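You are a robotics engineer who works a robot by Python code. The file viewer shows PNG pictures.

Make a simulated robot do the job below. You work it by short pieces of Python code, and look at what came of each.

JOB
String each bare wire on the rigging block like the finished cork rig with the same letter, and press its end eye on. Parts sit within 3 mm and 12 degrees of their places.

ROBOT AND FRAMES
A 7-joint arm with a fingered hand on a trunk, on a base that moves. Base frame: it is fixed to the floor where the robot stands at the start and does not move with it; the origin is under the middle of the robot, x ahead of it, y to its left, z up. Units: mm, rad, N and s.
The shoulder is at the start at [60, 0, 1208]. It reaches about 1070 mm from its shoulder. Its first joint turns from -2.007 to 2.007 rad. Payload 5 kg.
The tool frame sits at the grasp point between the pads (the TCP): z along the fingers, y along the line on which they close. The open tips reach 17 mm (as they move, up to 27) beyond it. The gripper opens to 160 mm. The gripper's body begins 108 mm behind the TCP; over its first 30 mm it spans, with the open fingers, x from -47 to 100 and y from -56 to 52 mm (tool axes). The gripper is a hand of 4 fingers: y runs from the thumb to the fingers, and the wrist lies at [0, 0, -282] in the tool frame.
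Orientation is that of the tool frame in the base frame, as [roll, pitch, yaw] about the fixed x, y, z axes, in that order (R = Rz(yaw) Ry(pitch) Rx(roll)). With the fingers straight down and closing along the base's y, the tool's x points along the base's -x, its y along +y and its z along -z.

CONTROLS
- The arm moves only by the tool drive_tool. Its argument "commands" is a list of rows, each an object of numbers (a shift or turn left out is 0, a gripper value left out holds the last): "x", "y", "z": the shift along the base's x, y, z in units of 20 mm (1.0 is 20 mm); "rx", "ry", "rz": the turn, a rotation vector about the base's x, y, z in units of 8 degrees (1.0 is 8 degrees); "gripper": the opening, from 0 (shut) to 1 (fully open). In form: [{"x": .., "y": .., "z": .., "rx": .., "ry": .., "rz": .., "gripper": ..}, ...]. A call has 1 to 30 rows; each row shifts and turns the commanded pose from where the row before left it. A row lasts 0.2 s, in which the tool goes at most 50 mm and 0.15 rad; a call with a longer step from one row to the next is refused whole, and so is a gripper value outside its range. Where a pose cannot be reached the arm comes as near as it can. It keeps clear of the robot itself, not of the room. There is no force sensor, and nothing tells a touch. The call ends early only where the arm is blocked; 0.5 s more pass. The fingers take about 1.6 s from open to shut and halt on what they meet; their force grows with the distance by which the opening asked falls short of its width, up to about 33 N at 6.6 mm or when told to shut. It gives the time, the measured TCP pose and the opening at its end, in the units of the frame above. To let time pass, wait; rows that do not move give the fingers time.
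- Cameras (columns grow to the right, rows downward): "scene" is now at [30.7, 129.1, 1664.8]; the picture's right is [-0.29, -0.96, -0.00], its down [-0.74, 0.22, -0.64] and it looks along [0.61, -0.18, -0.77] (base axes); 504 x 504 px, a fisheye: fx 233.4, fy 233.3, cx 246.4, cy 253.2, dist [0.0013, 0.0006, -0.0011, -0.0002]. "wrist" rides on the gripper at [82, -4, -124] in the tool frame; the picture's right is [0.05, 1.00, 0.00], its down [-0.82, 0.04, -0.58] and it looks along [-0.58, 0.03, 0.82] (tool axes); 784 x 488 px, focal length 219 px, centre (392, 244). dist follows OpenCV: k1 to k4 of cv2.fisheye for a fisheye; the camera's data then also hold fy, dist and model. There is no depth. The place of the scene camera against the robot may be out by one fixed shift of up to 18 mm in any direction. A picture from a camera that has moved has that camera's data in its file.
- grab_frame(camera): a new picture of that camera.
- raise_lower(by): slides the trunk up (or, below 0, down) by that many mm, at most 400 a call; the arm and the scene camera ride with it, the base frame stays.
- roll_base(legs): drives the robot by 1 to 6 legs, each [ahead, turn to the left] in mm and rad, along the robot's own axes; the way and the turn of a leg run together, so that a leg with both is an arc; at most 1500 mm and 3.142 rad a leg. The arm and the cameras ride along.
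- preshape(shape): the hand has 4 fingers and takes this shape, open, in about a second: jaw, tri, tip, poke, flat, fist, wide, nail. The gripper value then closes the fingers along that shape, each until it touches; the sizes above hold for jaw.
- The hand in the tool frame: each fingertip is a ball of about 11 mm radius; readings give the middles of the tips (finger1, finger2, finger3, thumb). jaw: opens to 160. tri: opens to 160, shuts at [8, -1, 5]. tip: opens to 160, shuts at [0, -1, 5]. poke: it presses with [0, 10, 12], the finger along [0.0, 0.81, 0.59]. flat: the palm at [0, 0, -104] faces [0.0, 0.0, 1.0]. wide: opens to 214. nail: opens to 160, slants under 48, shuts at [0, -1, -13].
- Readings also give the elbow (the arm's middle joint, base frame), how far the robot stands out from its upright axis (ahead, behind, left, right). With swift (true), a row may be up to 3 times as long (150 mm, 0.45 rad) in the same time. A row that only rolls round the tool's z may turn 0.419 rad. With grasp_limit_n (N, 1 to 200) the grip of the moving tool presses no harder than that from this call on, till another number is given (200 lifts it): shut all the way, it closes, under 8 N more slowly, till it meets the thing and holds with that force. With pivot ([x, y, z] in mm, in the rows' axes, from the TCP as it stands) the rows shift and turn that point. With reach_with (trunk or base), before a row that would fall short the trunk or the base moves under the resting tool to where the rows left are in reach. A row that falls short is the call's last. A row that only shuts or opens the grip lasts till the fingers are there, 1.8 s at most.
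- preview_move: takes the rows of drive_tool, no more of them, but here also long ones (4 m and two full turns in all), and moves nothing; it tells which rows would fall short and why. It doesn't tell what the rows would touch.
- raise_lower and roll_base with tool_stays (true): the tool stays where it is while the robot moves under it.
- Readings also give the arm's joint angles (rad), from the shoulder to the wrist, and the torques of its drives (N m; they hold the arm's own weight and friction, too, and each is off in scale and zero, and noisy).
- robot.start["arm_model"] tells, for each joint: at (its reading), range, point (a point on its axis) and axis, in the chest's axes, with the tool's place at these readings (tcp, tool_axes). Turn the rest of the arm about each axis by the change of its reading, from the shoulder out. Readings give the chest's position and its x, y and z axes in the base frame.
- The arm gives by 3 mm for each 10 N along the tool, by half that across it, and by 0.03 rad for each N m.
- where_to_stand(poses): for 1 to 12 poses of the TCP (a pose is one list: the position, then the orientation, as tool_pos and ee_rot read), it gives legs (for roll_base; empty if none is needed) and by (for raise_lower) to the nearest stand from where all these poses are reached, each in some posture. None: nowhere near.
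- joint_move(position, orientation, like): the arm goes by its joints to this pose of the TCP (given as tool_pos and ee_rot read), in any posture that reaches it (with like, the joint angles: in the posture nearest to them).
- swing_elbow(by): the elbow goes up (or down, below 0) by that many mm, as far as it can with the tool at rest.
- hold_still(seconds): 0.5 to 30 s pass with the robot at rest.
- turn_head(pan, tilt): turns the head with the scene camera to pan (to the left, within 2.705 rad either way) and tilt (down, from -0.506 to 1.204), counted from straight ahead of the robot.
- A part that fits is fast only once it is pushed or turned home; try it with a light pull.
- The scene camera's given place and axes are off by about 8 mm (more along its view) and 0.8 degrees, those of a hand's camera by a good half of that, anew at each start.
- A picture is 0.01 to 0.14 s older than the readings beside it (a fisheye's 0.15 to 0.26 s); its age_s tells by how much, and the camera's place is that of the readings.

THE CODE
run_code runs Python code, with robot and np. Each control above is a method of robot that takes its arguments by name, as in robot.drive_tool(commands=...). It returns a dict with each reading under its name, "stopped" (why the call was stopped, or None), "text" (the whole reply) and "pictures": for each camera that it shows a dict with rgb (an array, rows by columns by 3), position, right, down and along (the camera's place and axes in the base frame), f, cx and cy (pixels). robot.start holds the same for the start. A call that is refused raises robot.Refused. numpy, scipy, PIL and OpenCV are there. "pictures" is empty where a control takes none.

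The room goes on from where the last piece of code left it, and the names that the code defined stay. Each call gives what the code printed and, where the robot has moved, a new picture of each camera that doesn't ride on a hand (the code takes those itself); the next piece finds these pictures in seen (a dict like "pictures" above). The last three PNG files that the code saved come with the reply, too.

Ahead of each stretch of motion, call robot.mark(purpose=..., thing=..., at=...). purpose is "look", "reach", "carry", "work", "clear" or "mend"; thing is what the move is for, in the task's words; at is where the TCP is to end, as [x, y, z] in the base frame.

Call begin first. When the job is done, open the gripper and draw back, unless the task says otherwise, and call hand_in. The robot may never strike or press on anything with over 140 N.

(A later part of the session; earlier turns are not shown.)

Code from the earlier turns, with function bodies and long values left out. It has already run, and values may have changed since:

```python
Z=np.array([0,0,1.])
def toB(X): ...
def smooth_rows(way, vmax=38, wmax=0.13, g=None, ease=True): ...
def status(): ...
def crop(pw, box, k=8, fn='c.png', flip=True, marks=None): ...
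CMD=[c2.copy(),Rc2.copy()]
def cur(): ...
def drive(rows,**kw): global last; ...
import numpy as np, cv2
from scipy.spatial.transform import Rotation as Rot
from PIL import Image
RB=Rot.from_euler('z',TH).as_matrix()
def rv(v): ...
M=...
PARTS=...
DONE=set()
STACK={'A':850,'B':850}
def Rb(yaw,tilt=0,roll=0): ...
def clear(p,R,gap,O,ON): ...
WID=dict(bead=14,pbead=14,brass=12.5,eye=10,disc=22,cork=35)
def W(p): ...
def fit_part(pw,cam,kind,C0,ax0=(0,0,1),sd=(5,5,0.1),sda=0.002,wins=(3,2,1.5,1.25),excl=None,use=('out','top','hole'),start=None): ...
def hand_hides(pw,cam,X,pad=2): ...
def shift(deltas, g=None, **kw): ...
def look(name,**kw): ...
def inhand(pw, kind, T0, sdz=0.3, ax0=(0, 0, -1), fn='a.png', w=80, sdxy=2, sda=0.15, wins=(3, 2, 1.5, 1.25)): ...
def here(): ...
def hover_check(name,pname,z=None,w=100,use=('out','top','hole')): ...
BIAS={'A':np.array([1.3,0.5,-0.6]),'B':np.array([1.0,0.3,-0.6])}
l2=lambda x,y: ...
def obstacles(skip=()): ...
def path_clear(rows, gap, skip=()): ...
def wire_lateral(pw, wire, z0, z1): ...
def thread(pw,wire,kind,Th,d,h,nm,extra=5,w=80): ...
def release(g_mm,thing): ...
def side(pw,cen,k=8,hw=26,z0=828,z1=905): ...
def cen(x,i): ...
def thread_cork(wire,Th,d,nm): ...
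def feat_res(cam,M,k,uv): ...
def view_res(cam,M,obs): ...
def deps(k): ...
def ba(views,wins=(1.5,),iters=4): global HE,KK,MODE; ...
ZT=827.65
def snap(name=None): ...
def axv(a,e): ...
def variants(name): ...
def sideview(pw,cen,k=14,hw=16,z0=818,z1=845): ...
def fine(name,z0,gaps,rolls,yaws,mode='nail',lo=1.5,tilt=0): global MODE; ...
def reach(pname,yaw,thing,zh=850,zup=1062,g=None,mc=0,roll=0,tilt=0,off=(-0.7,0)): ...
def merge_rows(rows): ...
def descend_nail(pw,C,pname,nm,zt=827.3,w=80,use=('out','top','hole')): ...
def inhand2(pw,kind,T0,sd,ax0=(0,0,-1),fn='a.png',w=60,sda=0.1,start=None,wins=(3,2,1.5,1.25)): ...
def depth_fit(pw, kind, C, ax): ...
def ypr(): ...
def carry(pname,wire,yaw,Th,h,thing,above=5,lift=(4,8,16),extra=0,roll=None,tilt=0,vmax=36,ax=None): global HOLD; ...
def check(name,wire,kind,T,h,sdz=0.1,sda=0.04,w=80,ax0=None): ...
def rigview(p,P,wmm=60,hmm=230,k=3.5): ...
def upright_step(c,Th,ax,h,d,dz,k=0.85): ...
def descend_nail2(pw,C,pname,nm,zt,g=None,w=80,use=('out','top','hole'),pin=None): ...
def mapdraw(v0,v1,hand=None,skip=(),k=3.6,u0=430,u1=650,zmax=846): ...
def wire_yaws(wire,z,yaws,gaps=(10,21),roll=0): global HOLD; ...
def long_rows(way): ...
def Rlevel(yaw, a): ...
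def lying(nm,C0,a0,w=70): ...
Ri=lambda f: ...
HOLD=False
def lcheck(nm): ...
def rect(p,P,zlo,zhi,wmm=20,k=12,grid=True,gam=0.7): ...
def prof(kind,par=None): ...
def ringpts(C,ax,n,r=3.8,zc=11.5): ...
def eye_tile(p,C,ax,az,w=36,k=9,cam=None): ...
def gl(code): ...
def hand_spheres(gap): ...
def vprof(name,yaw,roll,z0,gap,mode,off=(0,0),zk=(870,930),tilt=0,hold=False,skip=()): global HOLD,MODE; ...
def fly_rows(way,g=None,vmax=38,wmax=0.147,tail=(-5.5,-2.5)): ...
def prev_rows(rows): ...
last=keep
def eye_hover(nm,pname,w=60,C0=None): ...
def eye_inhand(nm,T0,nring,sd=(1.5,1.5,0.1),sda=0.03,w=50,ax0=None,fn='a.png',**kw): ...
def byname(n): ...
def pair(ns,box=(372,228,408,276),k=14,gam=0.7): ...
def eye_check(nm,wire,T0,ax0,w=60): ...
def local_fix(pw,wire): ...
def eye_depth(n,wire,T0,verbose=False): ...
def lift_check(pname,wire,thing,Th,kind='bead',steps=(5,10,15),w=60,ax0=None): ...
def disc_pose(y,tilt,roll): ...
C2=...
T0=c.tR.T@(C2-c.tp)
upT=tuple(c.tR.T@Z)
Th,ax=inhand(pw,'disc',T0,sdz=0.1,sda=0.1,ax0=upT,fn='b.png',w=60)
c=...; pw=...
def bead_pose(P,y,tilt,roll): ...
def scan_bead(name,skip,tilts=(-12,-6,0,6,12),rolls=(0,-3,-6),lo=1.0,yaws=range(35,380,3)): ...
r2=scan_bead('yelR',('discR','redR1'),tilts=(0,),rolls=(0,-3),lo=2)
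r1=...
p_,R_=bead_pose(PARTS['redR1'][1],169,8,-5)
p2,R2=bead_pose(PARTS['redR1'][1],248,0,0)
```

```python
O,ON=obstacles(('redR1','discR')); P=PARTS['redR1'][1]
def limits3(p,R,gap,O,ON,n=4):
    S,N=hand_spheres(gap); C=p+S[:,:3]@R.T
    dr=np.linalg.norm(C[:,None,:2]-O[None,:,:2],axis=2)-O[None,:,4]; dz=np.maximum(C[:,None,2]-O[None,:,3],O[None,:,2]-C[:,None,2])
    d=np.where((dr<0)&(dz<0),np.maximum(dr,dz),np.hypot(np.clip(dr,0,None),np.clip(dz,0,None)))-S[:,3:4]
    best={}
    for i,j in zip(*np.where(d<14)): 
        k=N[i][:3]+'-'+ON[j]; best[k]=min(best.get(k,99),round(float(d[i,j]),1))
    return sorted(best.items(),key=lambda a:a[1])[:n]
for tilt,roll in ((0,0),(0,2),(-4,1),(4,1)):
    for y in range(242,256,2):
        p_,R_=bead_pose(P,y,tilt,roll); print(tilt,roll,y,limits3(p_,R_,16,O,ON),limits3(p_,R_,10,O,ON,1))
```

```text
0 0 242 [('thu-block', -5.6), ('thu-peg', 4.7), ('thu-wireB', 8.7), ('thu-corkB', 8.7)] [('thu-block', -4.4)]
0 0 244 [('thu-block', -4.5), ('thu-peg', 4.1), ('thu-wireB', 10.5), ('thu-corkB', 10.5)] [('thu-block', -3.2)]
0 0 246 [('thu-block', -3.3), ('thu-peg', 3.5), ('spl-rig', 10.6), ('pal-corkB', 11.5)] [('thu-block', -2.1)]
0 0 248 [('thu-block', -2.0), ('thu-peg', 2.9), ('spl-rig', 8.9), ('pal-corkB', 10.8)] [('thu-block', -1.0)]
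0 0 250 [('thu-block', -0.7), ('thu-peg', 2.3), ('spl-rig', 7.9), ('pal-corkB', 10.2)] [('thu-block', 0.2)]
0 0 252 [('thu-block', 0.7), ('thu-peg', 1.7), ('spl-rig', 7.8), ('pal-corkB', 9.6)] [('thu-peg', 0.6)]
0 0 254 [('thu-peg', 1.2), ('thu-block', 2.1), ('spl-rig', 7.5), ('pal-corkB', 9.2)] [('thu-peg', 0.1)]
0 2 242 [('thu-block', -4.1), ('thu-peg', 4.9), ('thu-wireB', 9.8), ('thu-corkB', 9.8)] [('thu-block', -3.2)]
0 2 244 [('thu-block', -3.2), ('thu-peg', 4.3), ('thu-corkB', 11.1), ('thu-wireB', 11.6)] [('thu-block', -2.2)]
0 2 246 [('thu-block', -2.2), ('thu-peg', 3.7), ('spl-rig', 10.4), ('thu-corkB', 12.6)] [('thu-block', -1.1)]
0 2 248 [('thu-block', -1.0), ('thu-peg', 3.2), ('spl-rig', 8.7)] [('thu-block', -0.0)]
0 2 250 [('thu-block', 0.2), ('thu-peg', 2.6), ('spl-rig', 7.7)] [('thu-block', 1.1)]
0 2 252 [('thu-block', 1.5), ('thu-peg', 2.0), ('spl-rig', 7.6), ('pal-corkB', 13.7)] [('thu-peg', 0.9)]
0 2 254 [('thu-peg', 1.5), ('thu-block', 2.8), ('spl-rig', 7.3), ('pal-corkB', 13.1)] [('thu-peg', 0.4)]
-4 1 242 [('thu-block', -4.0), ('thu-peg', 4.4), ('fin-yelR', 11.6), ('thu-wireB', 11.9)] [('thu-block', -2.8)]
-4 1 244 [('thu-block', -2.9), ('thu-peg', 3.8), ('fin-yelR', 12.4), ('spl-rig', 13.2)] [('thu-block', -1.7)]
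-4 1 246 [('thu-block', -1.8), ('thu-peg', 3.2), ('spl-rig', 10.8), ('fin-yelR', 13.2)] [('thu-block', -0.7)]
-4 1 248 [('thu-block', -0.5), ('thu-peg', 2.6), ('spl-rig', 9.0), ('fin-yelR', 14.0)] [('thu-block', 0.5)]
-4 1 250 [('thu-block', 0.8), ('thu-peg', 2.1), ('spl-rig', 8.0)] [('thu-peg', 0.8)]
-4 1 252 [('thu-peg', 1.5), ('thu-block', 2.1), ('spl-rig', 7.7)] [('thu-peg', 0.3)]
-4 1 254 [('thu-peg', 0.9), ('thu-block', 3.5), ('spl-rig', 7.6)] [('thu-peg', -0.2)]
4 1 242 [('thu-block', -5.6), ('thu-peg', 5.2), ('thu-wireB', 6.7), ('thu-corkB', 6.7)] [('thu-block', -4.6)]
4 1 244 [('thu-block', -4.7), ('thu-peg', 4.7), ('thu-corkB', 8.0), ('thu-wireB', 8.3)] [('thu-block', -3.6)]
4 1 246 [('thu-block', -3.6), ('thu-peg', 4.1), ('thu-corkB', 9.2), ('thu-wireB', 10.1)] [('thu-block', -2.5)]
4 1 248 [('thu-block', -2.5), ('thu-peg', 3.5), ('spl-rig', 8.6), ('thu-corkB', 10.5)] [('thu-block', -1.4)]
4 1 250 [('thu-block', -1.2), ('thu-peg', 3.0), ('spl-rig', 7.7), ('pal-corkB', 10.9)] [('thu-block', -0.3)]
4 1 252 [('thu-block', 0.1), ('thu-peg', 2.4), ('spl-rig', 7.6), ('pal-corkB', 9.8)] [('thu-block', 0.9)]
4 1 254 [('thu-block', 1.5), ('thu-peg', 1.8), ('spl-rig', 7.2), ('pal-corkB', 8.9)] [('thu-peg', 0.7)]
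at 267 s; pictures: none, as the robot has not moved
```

```python
def carry2(pname,wire,R1,Th,ax,h,thing,above=5,vmax=32,lift=(12,),mc=2):
    global HOLD
    DONE.add(pname); p=here(); Rc=RB.T@cur()[1]; t=M['t'+wire]; rr_=Rot.from_matrix(R1@Rc.T).as_rotvec(); Rf=lambda f:rv(rr_*f)@Rc
    end=t+[0,0,1.1+above]-R1@(Th-ax*h/2)-BIAS[wire]; q=p[:2]; e=end[:2]; best=None; HOLD=True
    for dzc in (18,28,40,54):
        for f1 in (0.3,0.15,0.03):
            for late in (0,1):
                zc=end[2]+dzc; keep=[CMD[0].copy(),CMD[1].copy()]; CMD[0]=CMD[0]+[0,0,sum(lift)]
                way=[(np.r_[q+(e-q)*0.02,max(p[2]+sum(lift)+30,925)],Rf(0.1*(1-late))),(np.r_[q+(e-q)*f1,zc-25],Rf(0.45*(1-late))),(np.r_[q+(e-q)*(f1+0.18),zc],Rf(0.7-0.4*late)),(np.r_[q+(e-q)*0.88,zc],Rf(0.95)),(end+[0,0,11],R1)]
                r2=smooth_rows([(W(a),RB@b) for a,b in way],vmax=vmax,wmax=0.14); cl=path_clear(r2[:-2],WID[PARTS[pname][0]]); CMD[0],CMD[1]=keep
                rows=[{'z':z/20} for z in lift]+r2+[{'z':-6/20},{'z':-3.5/20},{'z':-1.5/20}]
                sc=min(cl[0],7)-0.3*len(rows)-dzc*0.02
                if best is None or sc>best[0]+1e-6: best=(sc,rows,cl)
        if best[2][0]>7: break
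    _,rows,cl=best; HOLD=False; t_=prev_rows(rows); print(len(rows),cl,t_)
    if not t_.startswith('every') or cl[0]<mc or len(rows)>30: print('NOT MOVED'); return False
    robot.mark(purpose='carry',thing=thing,at=list(map(float,W(end-[0,0,above+h+5]))))
    drive(rows); status(); return True
Th=np.array([0.4,-0.65,-1.2]); axd=np.array([0.145,0.06,-0.988])
R1=Rb(285,-8.4,-3.4); print(R1@axd); BIAS['B']=np.array([1.3,-0.1,0.2])
ok=carry2('discR','B',R1,Th,axd,4.8,'disc for wire B')
if ok: pw,c,Th,ax,d=check('w_discR','B','disc',Th,4.8,sda=0.08,sdz=0.2,w=60); print(wire_lateral(pw,'B',990,1008),c.tR@ax)
```

```text
[ 0. -0.  1.]
14 (np.float64(24.009069881916062), 'idle', 'peg', array([ 532., -246.,  875.])) every row is in reach
tcpB [ 503.96  -95.88 1033.67] rot [3.084, -0.152, 1.423] gap 12.7 q [0.278, 0.403, -0.569, 2.007, 0.194, 1.052, -1.265] t 270.4
tool [ 505.45  -95.66 1033.94] -cmd [1.49 0.22 0.28] rot-cmd [ 3.16  4.22 -1.74] x [ 0.08 -0.31 -0.57 -0.86  0.56  0.94] sd [0.31 0.24 0.17 0.86 1.25 0.46]
in hand [ 0.69 -0.97 -1.18] axis [ 0.18  0.05 -0.98] tilt deg 1.8 res 0.17 101
offset [ 0.16 -0.46 -5.09] in tool [-1.24 -0.25  4.95] gap 12.7
(0.7475462424613083, -0.04354227958812715, 0.005125544273581875, array([-0.91, -0.4 ,  0.  ])) [-0.01  0.02  1.  ]
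at 270 s; pictures: scene, a.png
```

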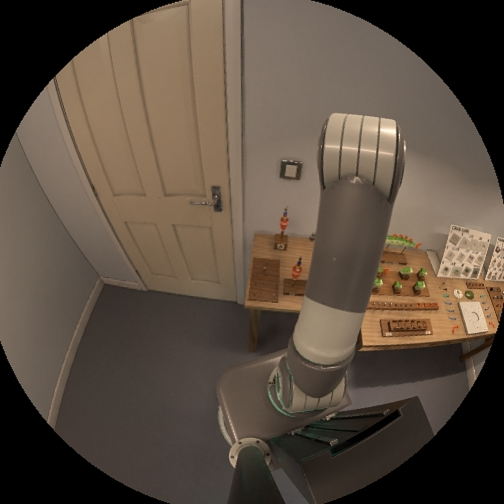

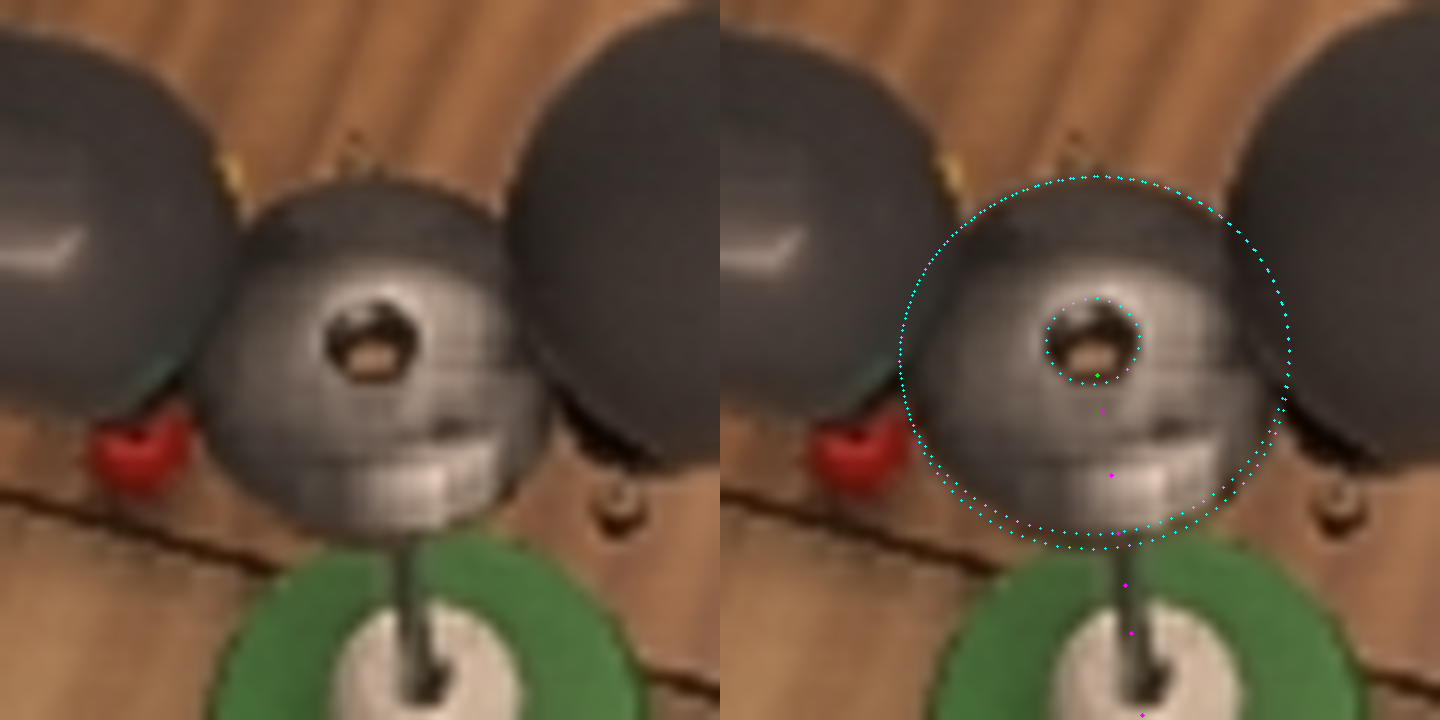

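```python
o=local_fix(pw,'B')
fix=0.5*(o['bead']+o['corkB'])*0.6; print(fix)
if np.linalg.norm(fix)<0.8: ok=thread(pw,'B','disc',Th,d+np.r_[fix,0],4.8,'t_discR',extra=7,w=60)
```

```text
top bead [-0.33  0.09] 0.41 54
cork A [0.06 0.22] 0.36 168
cork B [-0.06  0.12] 0.35 159
[-0.12  0.06]
lateral 2.12 1.99 d [ 0.04 -0.39 -5.09]
tool [ 505.26  -96.05 1017.42] -cmd [1.27 0.14 0.64] rot-cmd [ 3.27  5.19 -1.13] x [-0.21  0.44 -0.25 -0.28  0.4   0.6 ] sd [0.28 0.22 0.16 0.82 1.21 0.42]
in hand [ 0.69 -0.86 -1.19] axis [ 0.16  0.05 -0.99] tilt deg 1.1 res 0.16 102
offset [ 0.25 -0.12 11.42] in tool [  1.55   0.84 -11.29] gap 12.8
threaded
at 272 s; pictures: scene, a.png, thr.png
```

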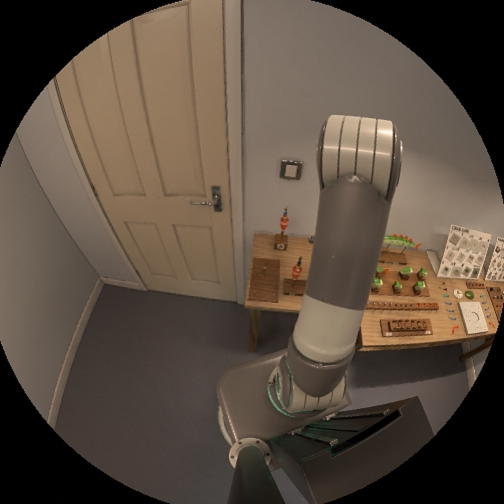

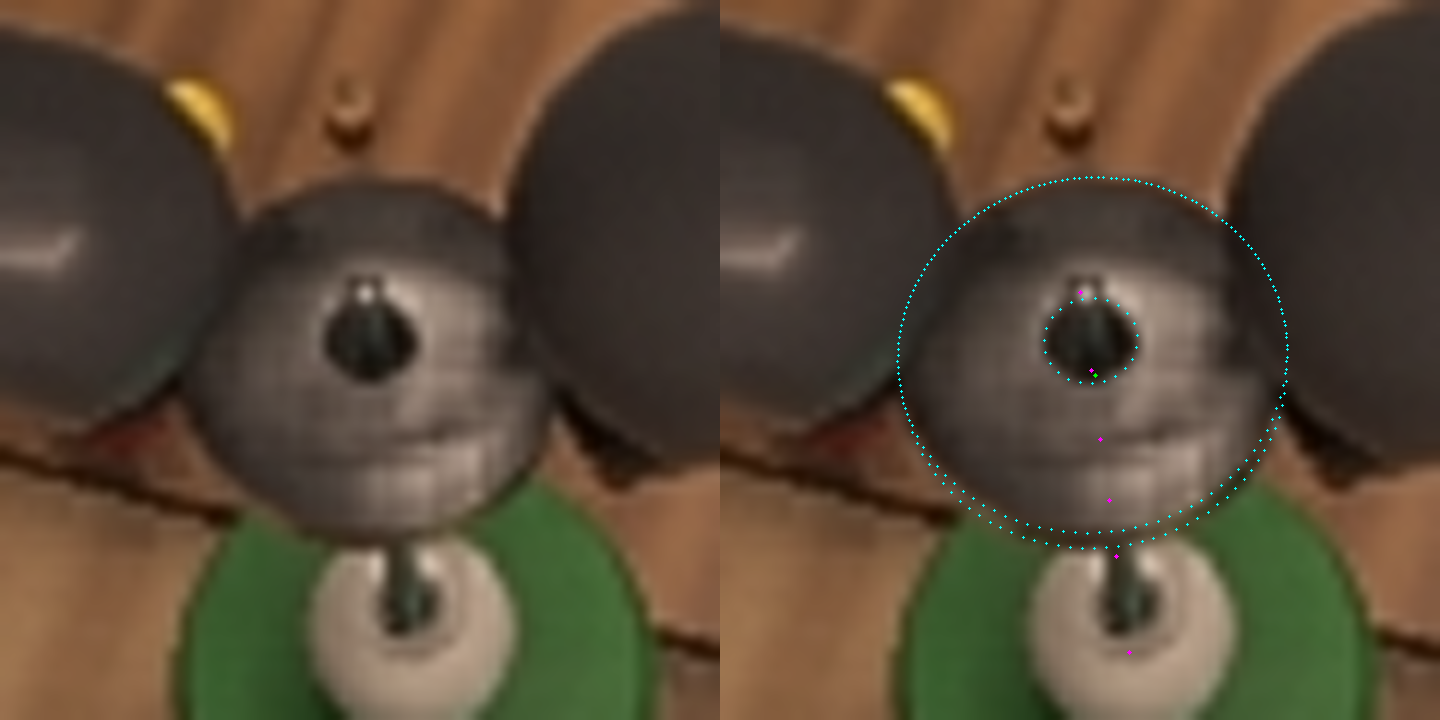

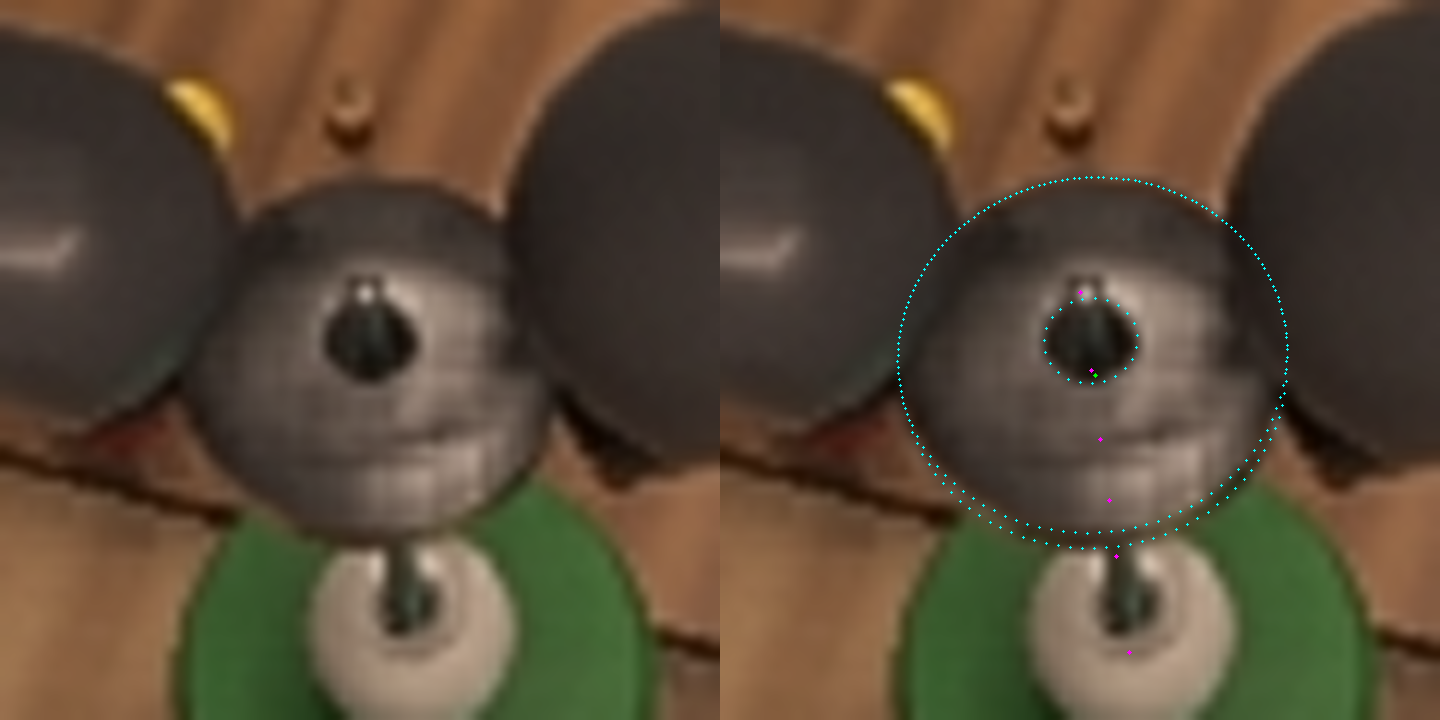

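```python
release(28,'disc for wire B'); STACK['B']+=4.8
pw,c=look('r_discR'); crop(pw,(300,190,480,370),k=4,fn='b.png')
o=vprof('redR1',252,1,827,16,'nail'); print(o[0],min(o[1:]),min(o[3:]))
ok=reach('redR1',252,'red bead for wire B',zh=851,zup=1056,g=15.5/160,roll=1,off=(-0.7,0.3),mc=-1.5)
if ok: pw,c,C=hover_check('h_redR1','redR1',w=120)
```

```text
gap 27.3
tool [ 505.06  -96.14 1017.64] -cmd [1.07 0.05 0.86] rot-cmd [ 2.05  4.88 -1.61] x [-0.42  0.3  -0.23 -0.29  0.58 -0.17] sd [0.27 0.22 0.16 0.81 1.18 0.43]
(0.3, 827, 'splay', 'rig') (0.3, 835, 'splay', 'rig') (7.7, 885, 'thumb', 'corkB')
12 (np.float64(1.045184179361062), 'splay', 'rig', array([ 570., -160.,  856.])) every row is in reach
tcpB [ 569.56 -159.92  851.  ] rot [-3.124, -0.001, 0.843] gap 14.6 q [0.328, 0.915, -0.553, 1.763, 0.503, 0.806, -0.766] t 276.2
tool [ 569.83 -158.78  852.44] -cmd [0.27 1.14 1.44] rot-cmd [0.58 0.89 1.26] x [0.11 0.47 0.91 0.07 1.25 0.23] sd [0.1  0.09 0.11 0.68 1.02 0.88]
part [ 569.99 -160.24  833.65] moved [-0.28 -0.02 -0.  ] res 0.27 83 in tool [-1.36  0.94 18.78] pinch (array([ 1.  , -0.18]), np.float64(15.714502746138344))
at 276 s; pictures: scene, b.png, a.png
```

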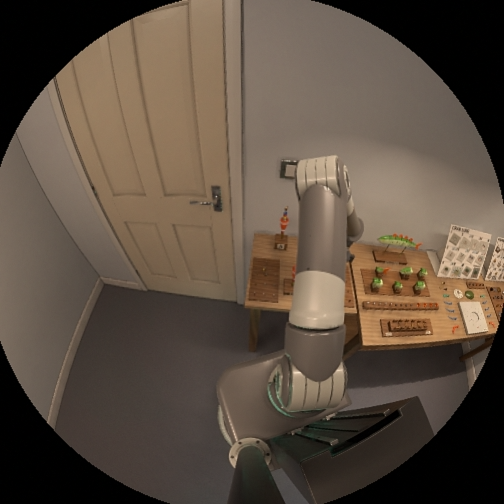

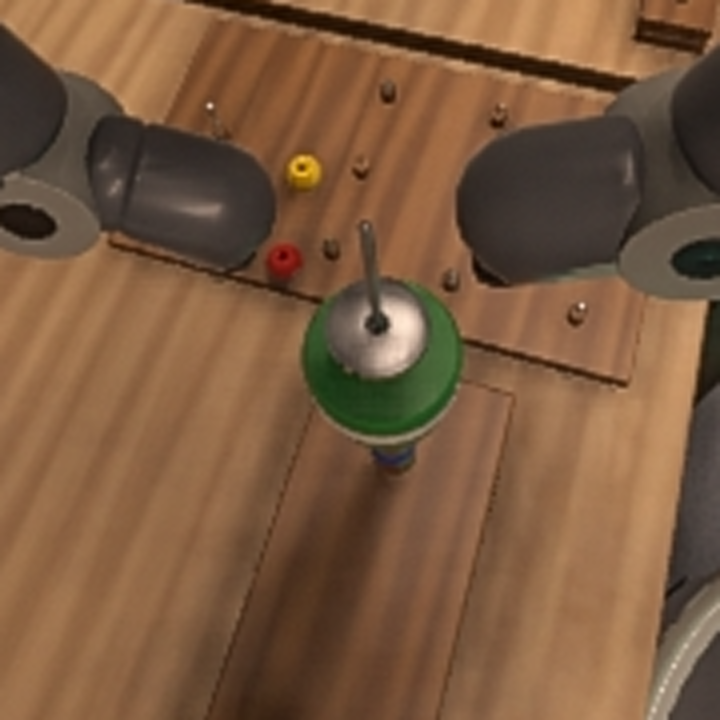

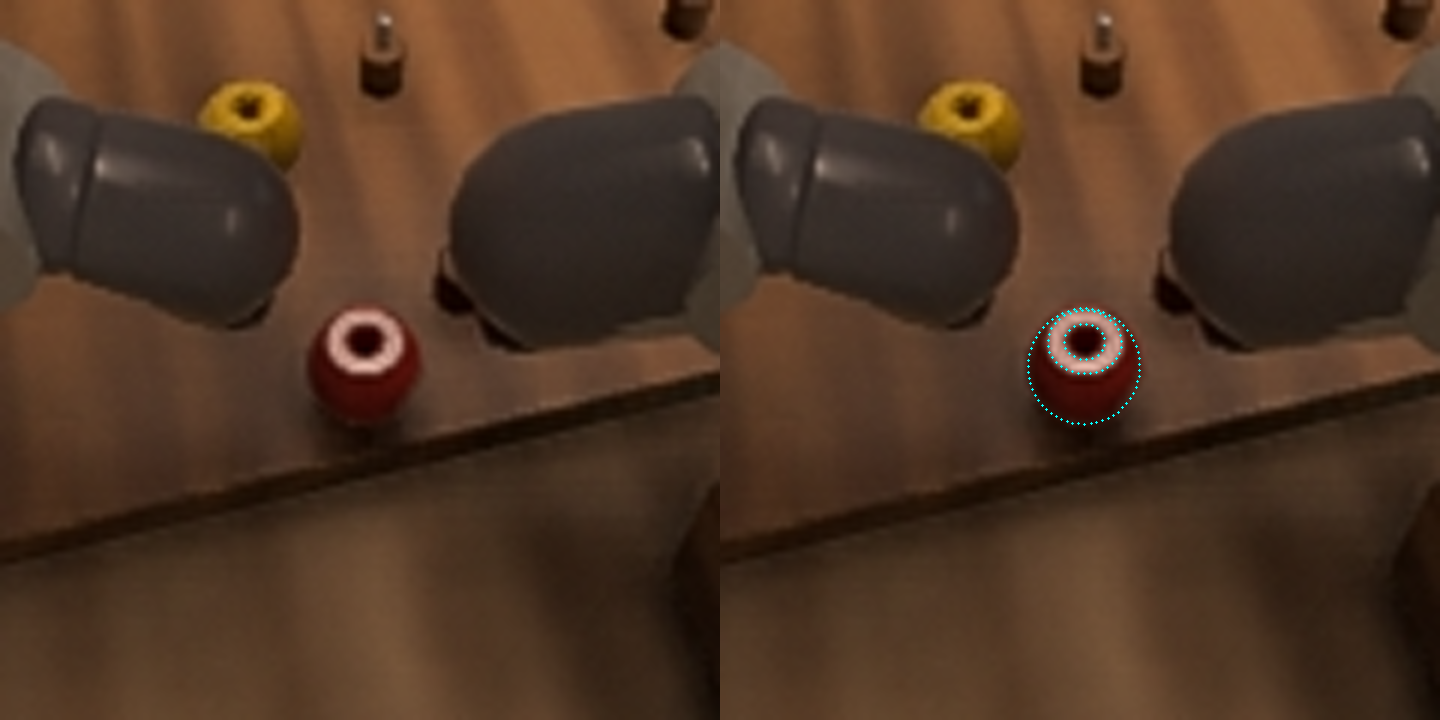

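```python
TB=np.array([-0.1,-0.7,-6.2])
tgt=np.r_[(C-c.tR@TB)[:2],837]; d=tgt-c.tp; print(d)
shift([(d[0],d[1],d[2]*0.3),(0,0,d[2]*0.45),(0,0,d[2]*0.25)])
pw,c,C2=hover_check('d_redR10','redR1',w=80)
tgt=np.r_[(C2-c.tR@TB)[:2],827.2]; d=tgt-c.tp; print(d)
if np.hypot(*d[:2])<2:
    shift([(d[0]*.8,d[1]*.8,d[2]*0.2),(0,0,d[2]*0.5),(0,0,d[2]*0.3)])
    pw,c,C2=hover_check('d_redR1','redR1',w=80); print(last['fingertips'],last['finger_gap'],toB(last['tool_pos'])-here())
    crop(pw,(290,200,510,360),k=6,fn='b.png');
```

```text
[  0.74  -1.54 -15.44]
tool [ 570.49 -160.16  836.91] -cmd [0.18 1.3  1.35] rot-cmd [2.38 1.77 2.03] x [-0.28  0.88  0.42  1.39  1.3   0.2 ] sd [0.08 0.08 0.1  0.69 0.88 0.86]
part [ 570.11 -160.31  833.64] moved [-0.15 -0.08 -0.01] res 0.21 90 in tool [-0.26 -0.24  3.27] pinch (array([ 1.29, -0.23]), np.float64(15.594356110492633))
[ 0.21 -0.22 -9.71]
tool [ 571.69 -161.59  827.57] -cmd [1.21 0.05 1.73] rot-cmd [0.52 4.14 1.51] x [ 0.53  0.13  1.1   2.72 -0.01  0.18] sd [0.07 0.09 0.09 0.69 0.86 0.91]
part [ 570.53 -160.31  833.66] moved [ 0.26 -0.09  0.01] res 0.27 93 in tool [ 0.88 -1.61 -6.06] pinch (array([ 1.21, -0.3 ]), np.float64(15.676165387130482))
[[29.9, 122.9, -13.0], [0.4, 18.2, -12.4], [-29.4, 122.1, -12.0], [0.6, -21.1, -13.7]] 14.7 [0.55 0.47 1.15]
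at 278 s; pictures: scene, a.png, b.png
```

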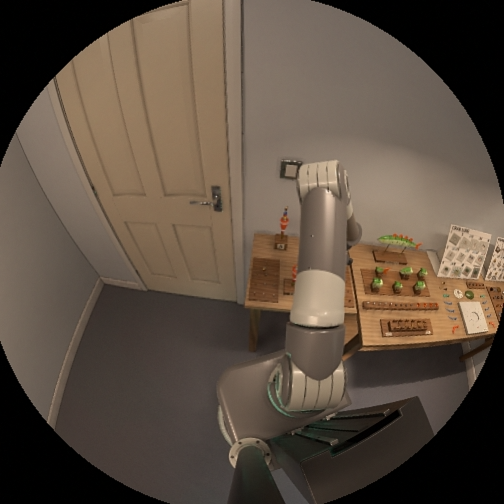

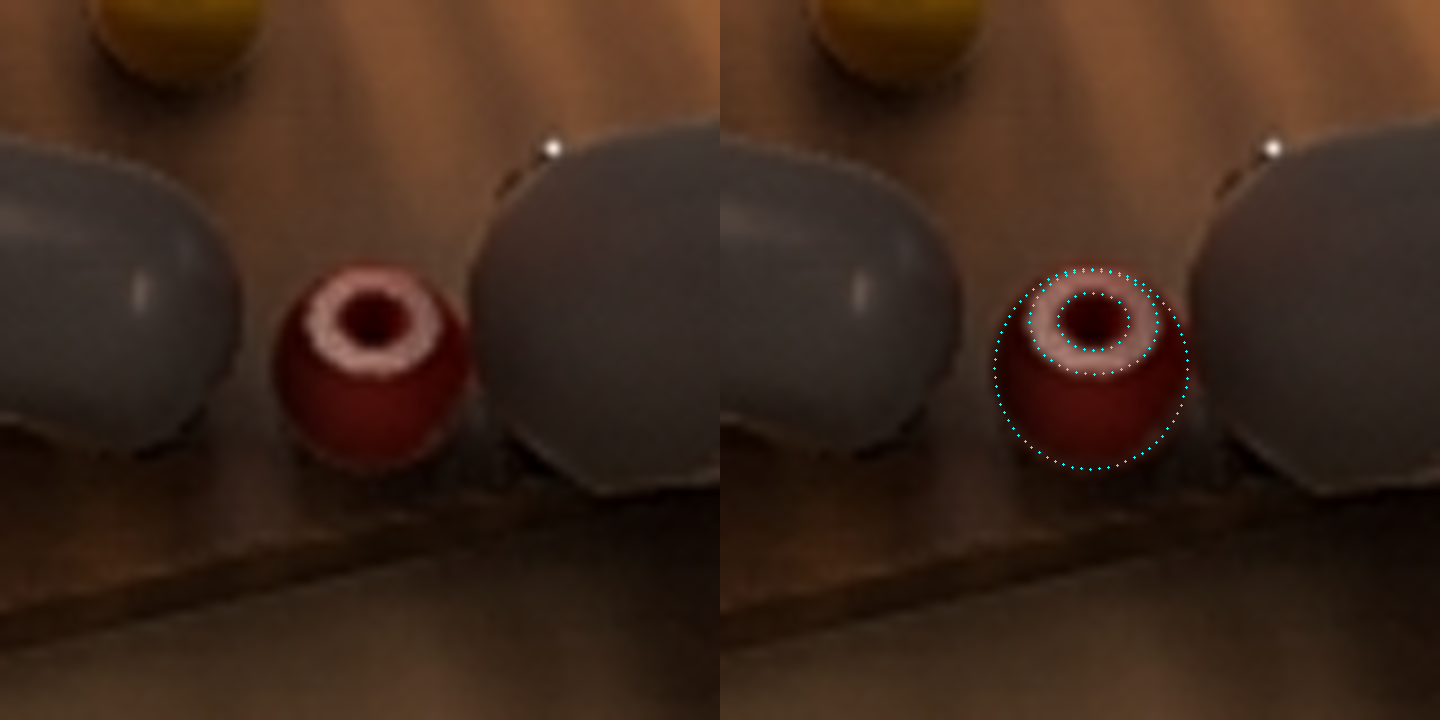

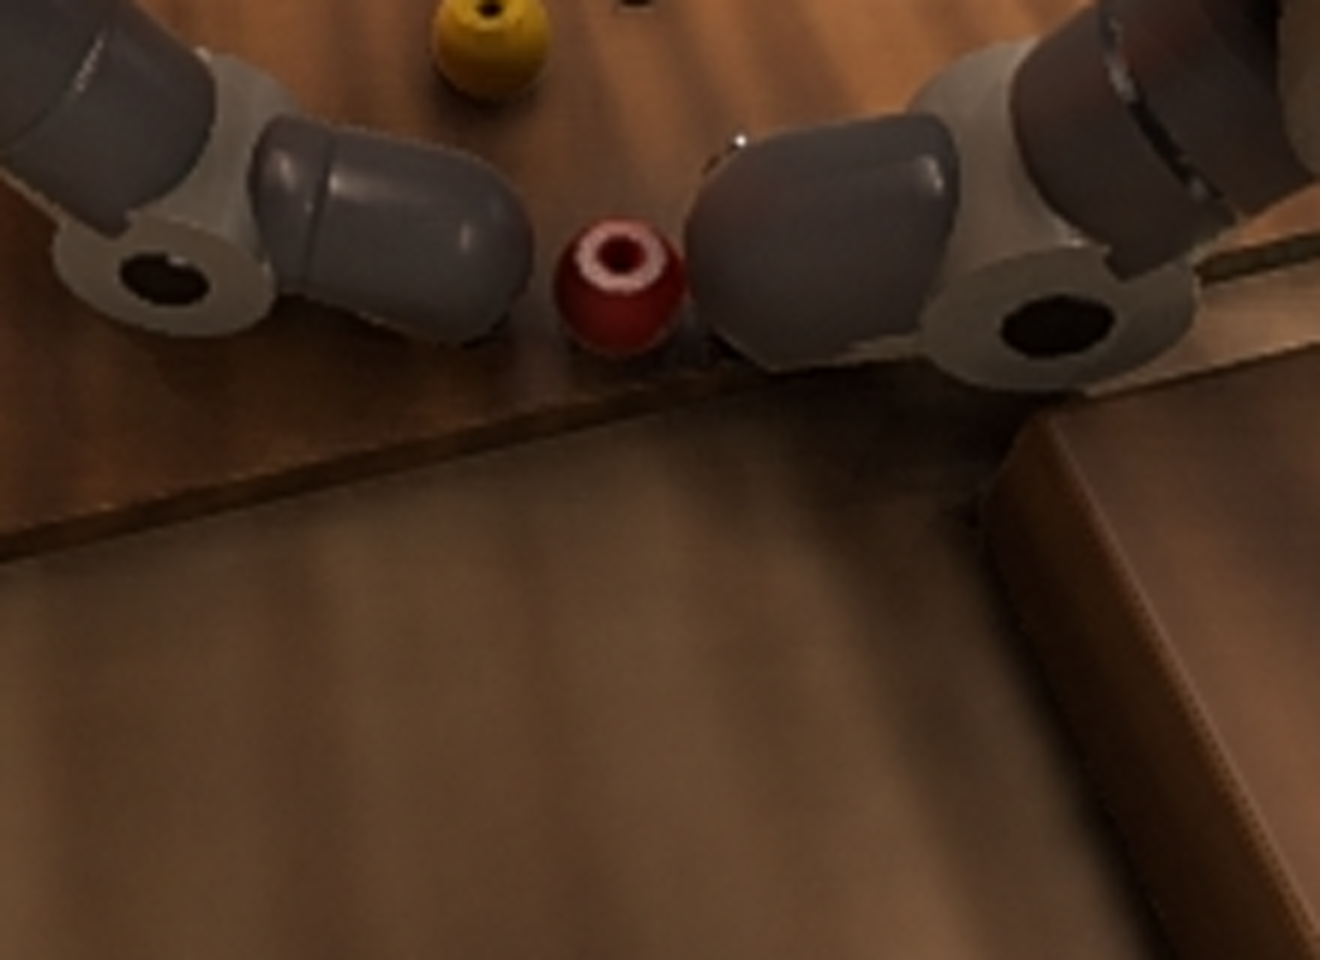

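```python
e=c.tR.T@(C2-c.tp)-np.array([0,-0.6,0]); e[2]=0; dd=c.tR@e
shift([(dd[0],dd[1],0),(0,0,0)])
pw,c,C2=hover_check('d_redR1b','redR1',w=80); T0=c.tR.T@(C2-c.tp)
if abs(T0[0])<0.55 and abs(T0[1]+0.7)<0.8:
    drive([{'z':-0.4/20},{'gripper':0.0}],grasp_limit_n=3); print(last['finger_gap'],last['fingertips'])
    pw,c=look('c_redR1',gone={'redR1'}); T0=c.tR.T@(C2-c.tp)
    Th,ax=inhand(pw,'bead',T0,sdz=0.1,sda=0.05,fn='b.png',w=60)
    if last['finger_gap']>6 and np.hypot(Th[0]-0.1,Th[1]+0.9)<1.6: pw,c,Th2,ax2=lift_check('redR1','B','red bead for wire B',Th)
```

```text
tool [ 571.17 -160.51  827.63] -cmd [ 1.38 -0.02  1.79] rot-cmd [0.5  4.35 2.39] x [-0.15 -0.22  1.1   2.71 -0.63  0.34] sd [0.07 0.09 0.09 0.7  0.85 0.95]
part [ 570.56 -160.28  833.65] moved [ 0.3  -0.06  0.  ] res 0.19 94 in tool [ 0.05 -0.76 -6.  ] pinch (array([ 1.21, -0.31]), np.float64(15.673393981227726))
10.4 [[29.2, 117.1, -8.2], [0.0, 14.8, -11.2], [-30.6, 117.7, -8.7], [0.0, -17.7, -13.9]]
tool [ 570.25 -160.48  827.43] -cmd [0.46 0.01 1.98] rot-cmd [1.   4.2  1.51] x [-0.38  0.14  1.15  3.28  0.64 -0.36] sd [0.09 0.1  0.1  0.71 1.01 0.95]
in hand [ 0.63 -0.68 -6.24] axis [-0.03 -0.01 -1.  ] tilt deg 1.5 res 0.26 74
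10.6 [[30.0, 110.9, -5.1], [0.0, 14.8, -11.2], [-30.3, 109.8, -3.9], [0.0, -17.7, -13.9]]
tool [ 570.62 -160.32  858.04] -cmd [0.83 0.17 2.59] rot-cmd [-2.32  1.3   0.57] x [-0.61  0.41  0.53 -0.22 -0.39  1.45] sd [0.13 0.09 0.12 0.67 1.23 0.85]
in hand [ 0.32 -0.38 -6.41] axis [ 0.04 -0.06 -1.  ] res 0.12 81
at 281 s; pictures: scene, b.png, a.png
```

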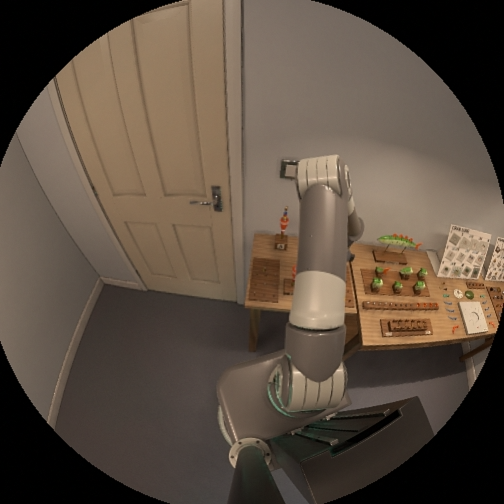

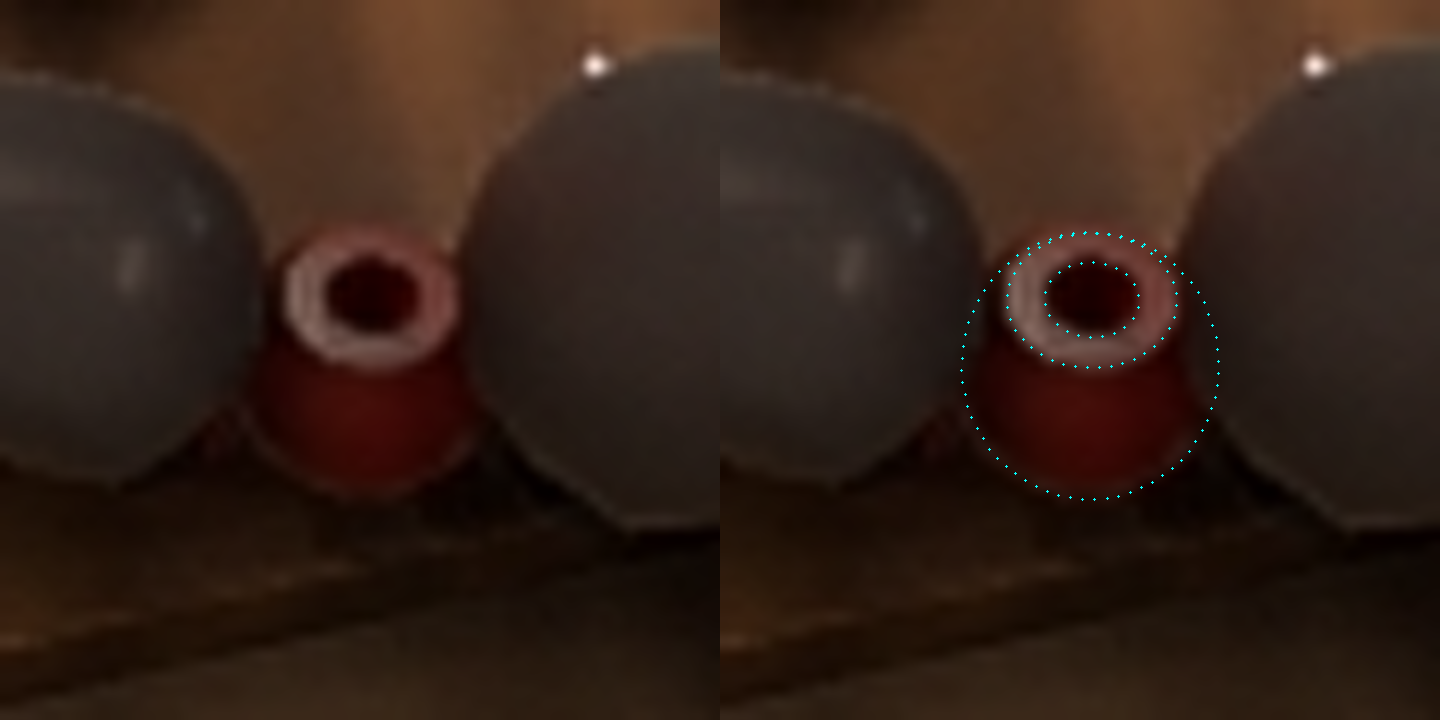

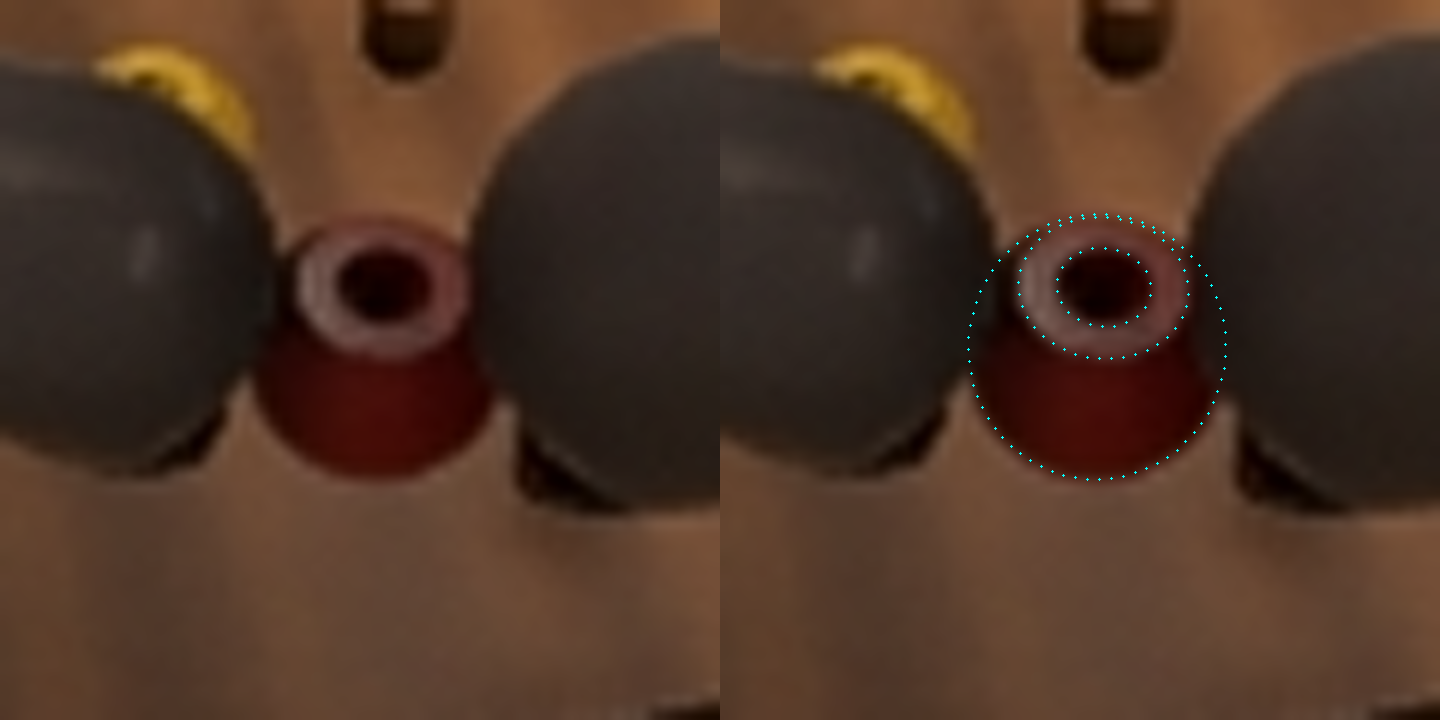

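```python
Th=np.array([0.25,-0.4,-6.3]); axr=np.array([0.03,-0.05,-1]); axr/=np.linalg.norm(axr)
R1=Rb(218,-1,2); print(R1@axr); BIAS['B']=np.array([1.2,0,0.3])
ok=carry2('redR1','B',R1,Th,axr,12,'red bead for wire B',mc=0,lift=(14,))
if ok: pw,c,Th,ax,d=check('w_redR1','B','bead',Th,12,sdz=0.2); print(wire_lateral(pw,'B',995,1015),c.tR@ax)
```

```text
[0.   0.02 1.  ]
15 (np.float64(7.504001436711178), 'thumb', 'corkB', array([ 569., -160.,  900.])) every row is in reach
tcpB [ 503.3   -96.06 1032.06] rot [-3.105, -0.016, 0.252] gap 10.6 q [-0.084, 0.499, -0.93, 2.021, 0.269, 1.061, -0.122] t 284.2
tool [ 504.61  -95.51 1033.12] -cmd [1.31 0.55 1.06] rot-cmd [0.4  0.49 0.98] x [ 0.04  0.17 -0.27  0.38 -1.37 -1.05] sd [0.26 0.22 0.12 0.75 1.08 0.37]
in hand [ 0.33 -0.33 -6.27] axis [ 0.02 -0.06 -1.  ] tilt deg 1.3 res 0.18 80
offset [-0.27 -0.54 -5.73] in tool [-0.64  0.46  5.71] gap 10.6
(-0.021596471959053974, 0.4335167742994199, 0.04007973795828676, array([-0.61,  0.79,  0.  ])) [-0.01  0.02  1.  ]
at 284 s; pictures: scene, a.png
```

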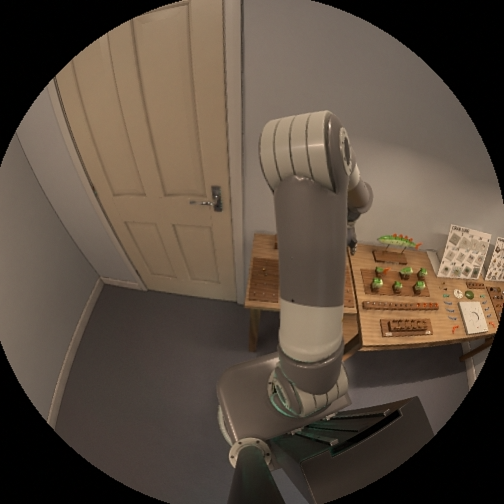

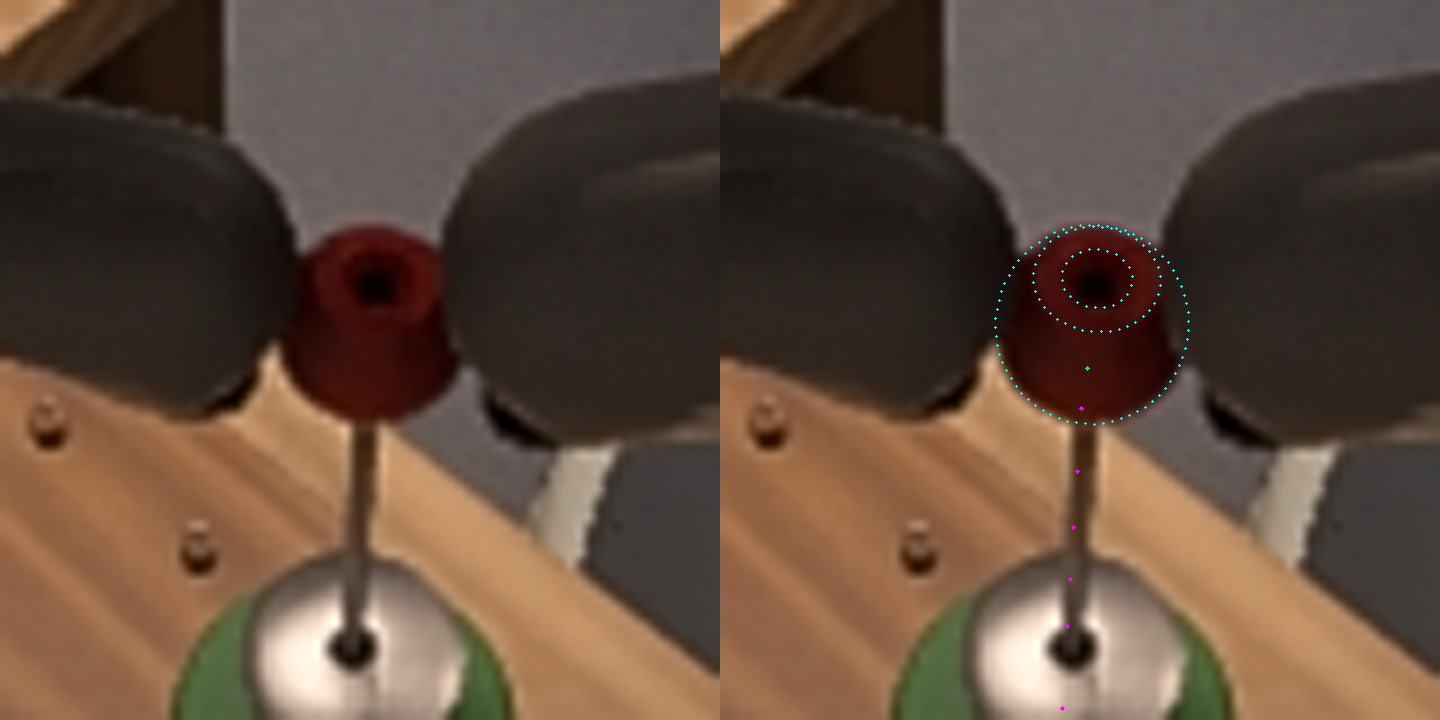

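```python
C_,_,e_,n_=fit_part(pw,c,'cork',np.r_[M['tB'][:2],935],excl=lambda p,N:hand_hides(pw,c,c.ray(p),0.5),sd=(2,2,0.02),wins=(2,1.5,1.25),use=('out','top')); print(C_-M['tB'],e_,n_)
ok=thread(pw,'B','bead',Th,d+np.array([-0.15,0.25,0]),12,'t_redR1',extra=4)
```

```text
[ -0.31   0.03 -91.57] 0.307666484179979 146
lateral 0.32 0.45 d [-0.66  0.02 -5.73]
tool [ 503.93  -95.88 1010.94] -cmd [1.16 0.16 0.61] rot-cmd [1.27 0.58 0.96] x [-0.42  0.01 -0.41  1.2  -0.48 -0.37] sd [0.23 0.2  0.11 0.75 1.08 0.35]
in hand [ 0.38 -0.28 -6.26] axis [ 0.02 -0.05 -1.  ] tilt deg 1.0 res 0.17 77
offset [ 0.34 -0.2  16.46] in tool [  0.44  -0.23 -16.46] gap 10.6
threaded
at 286 s; pictures: scene, a.png, thr.png
```

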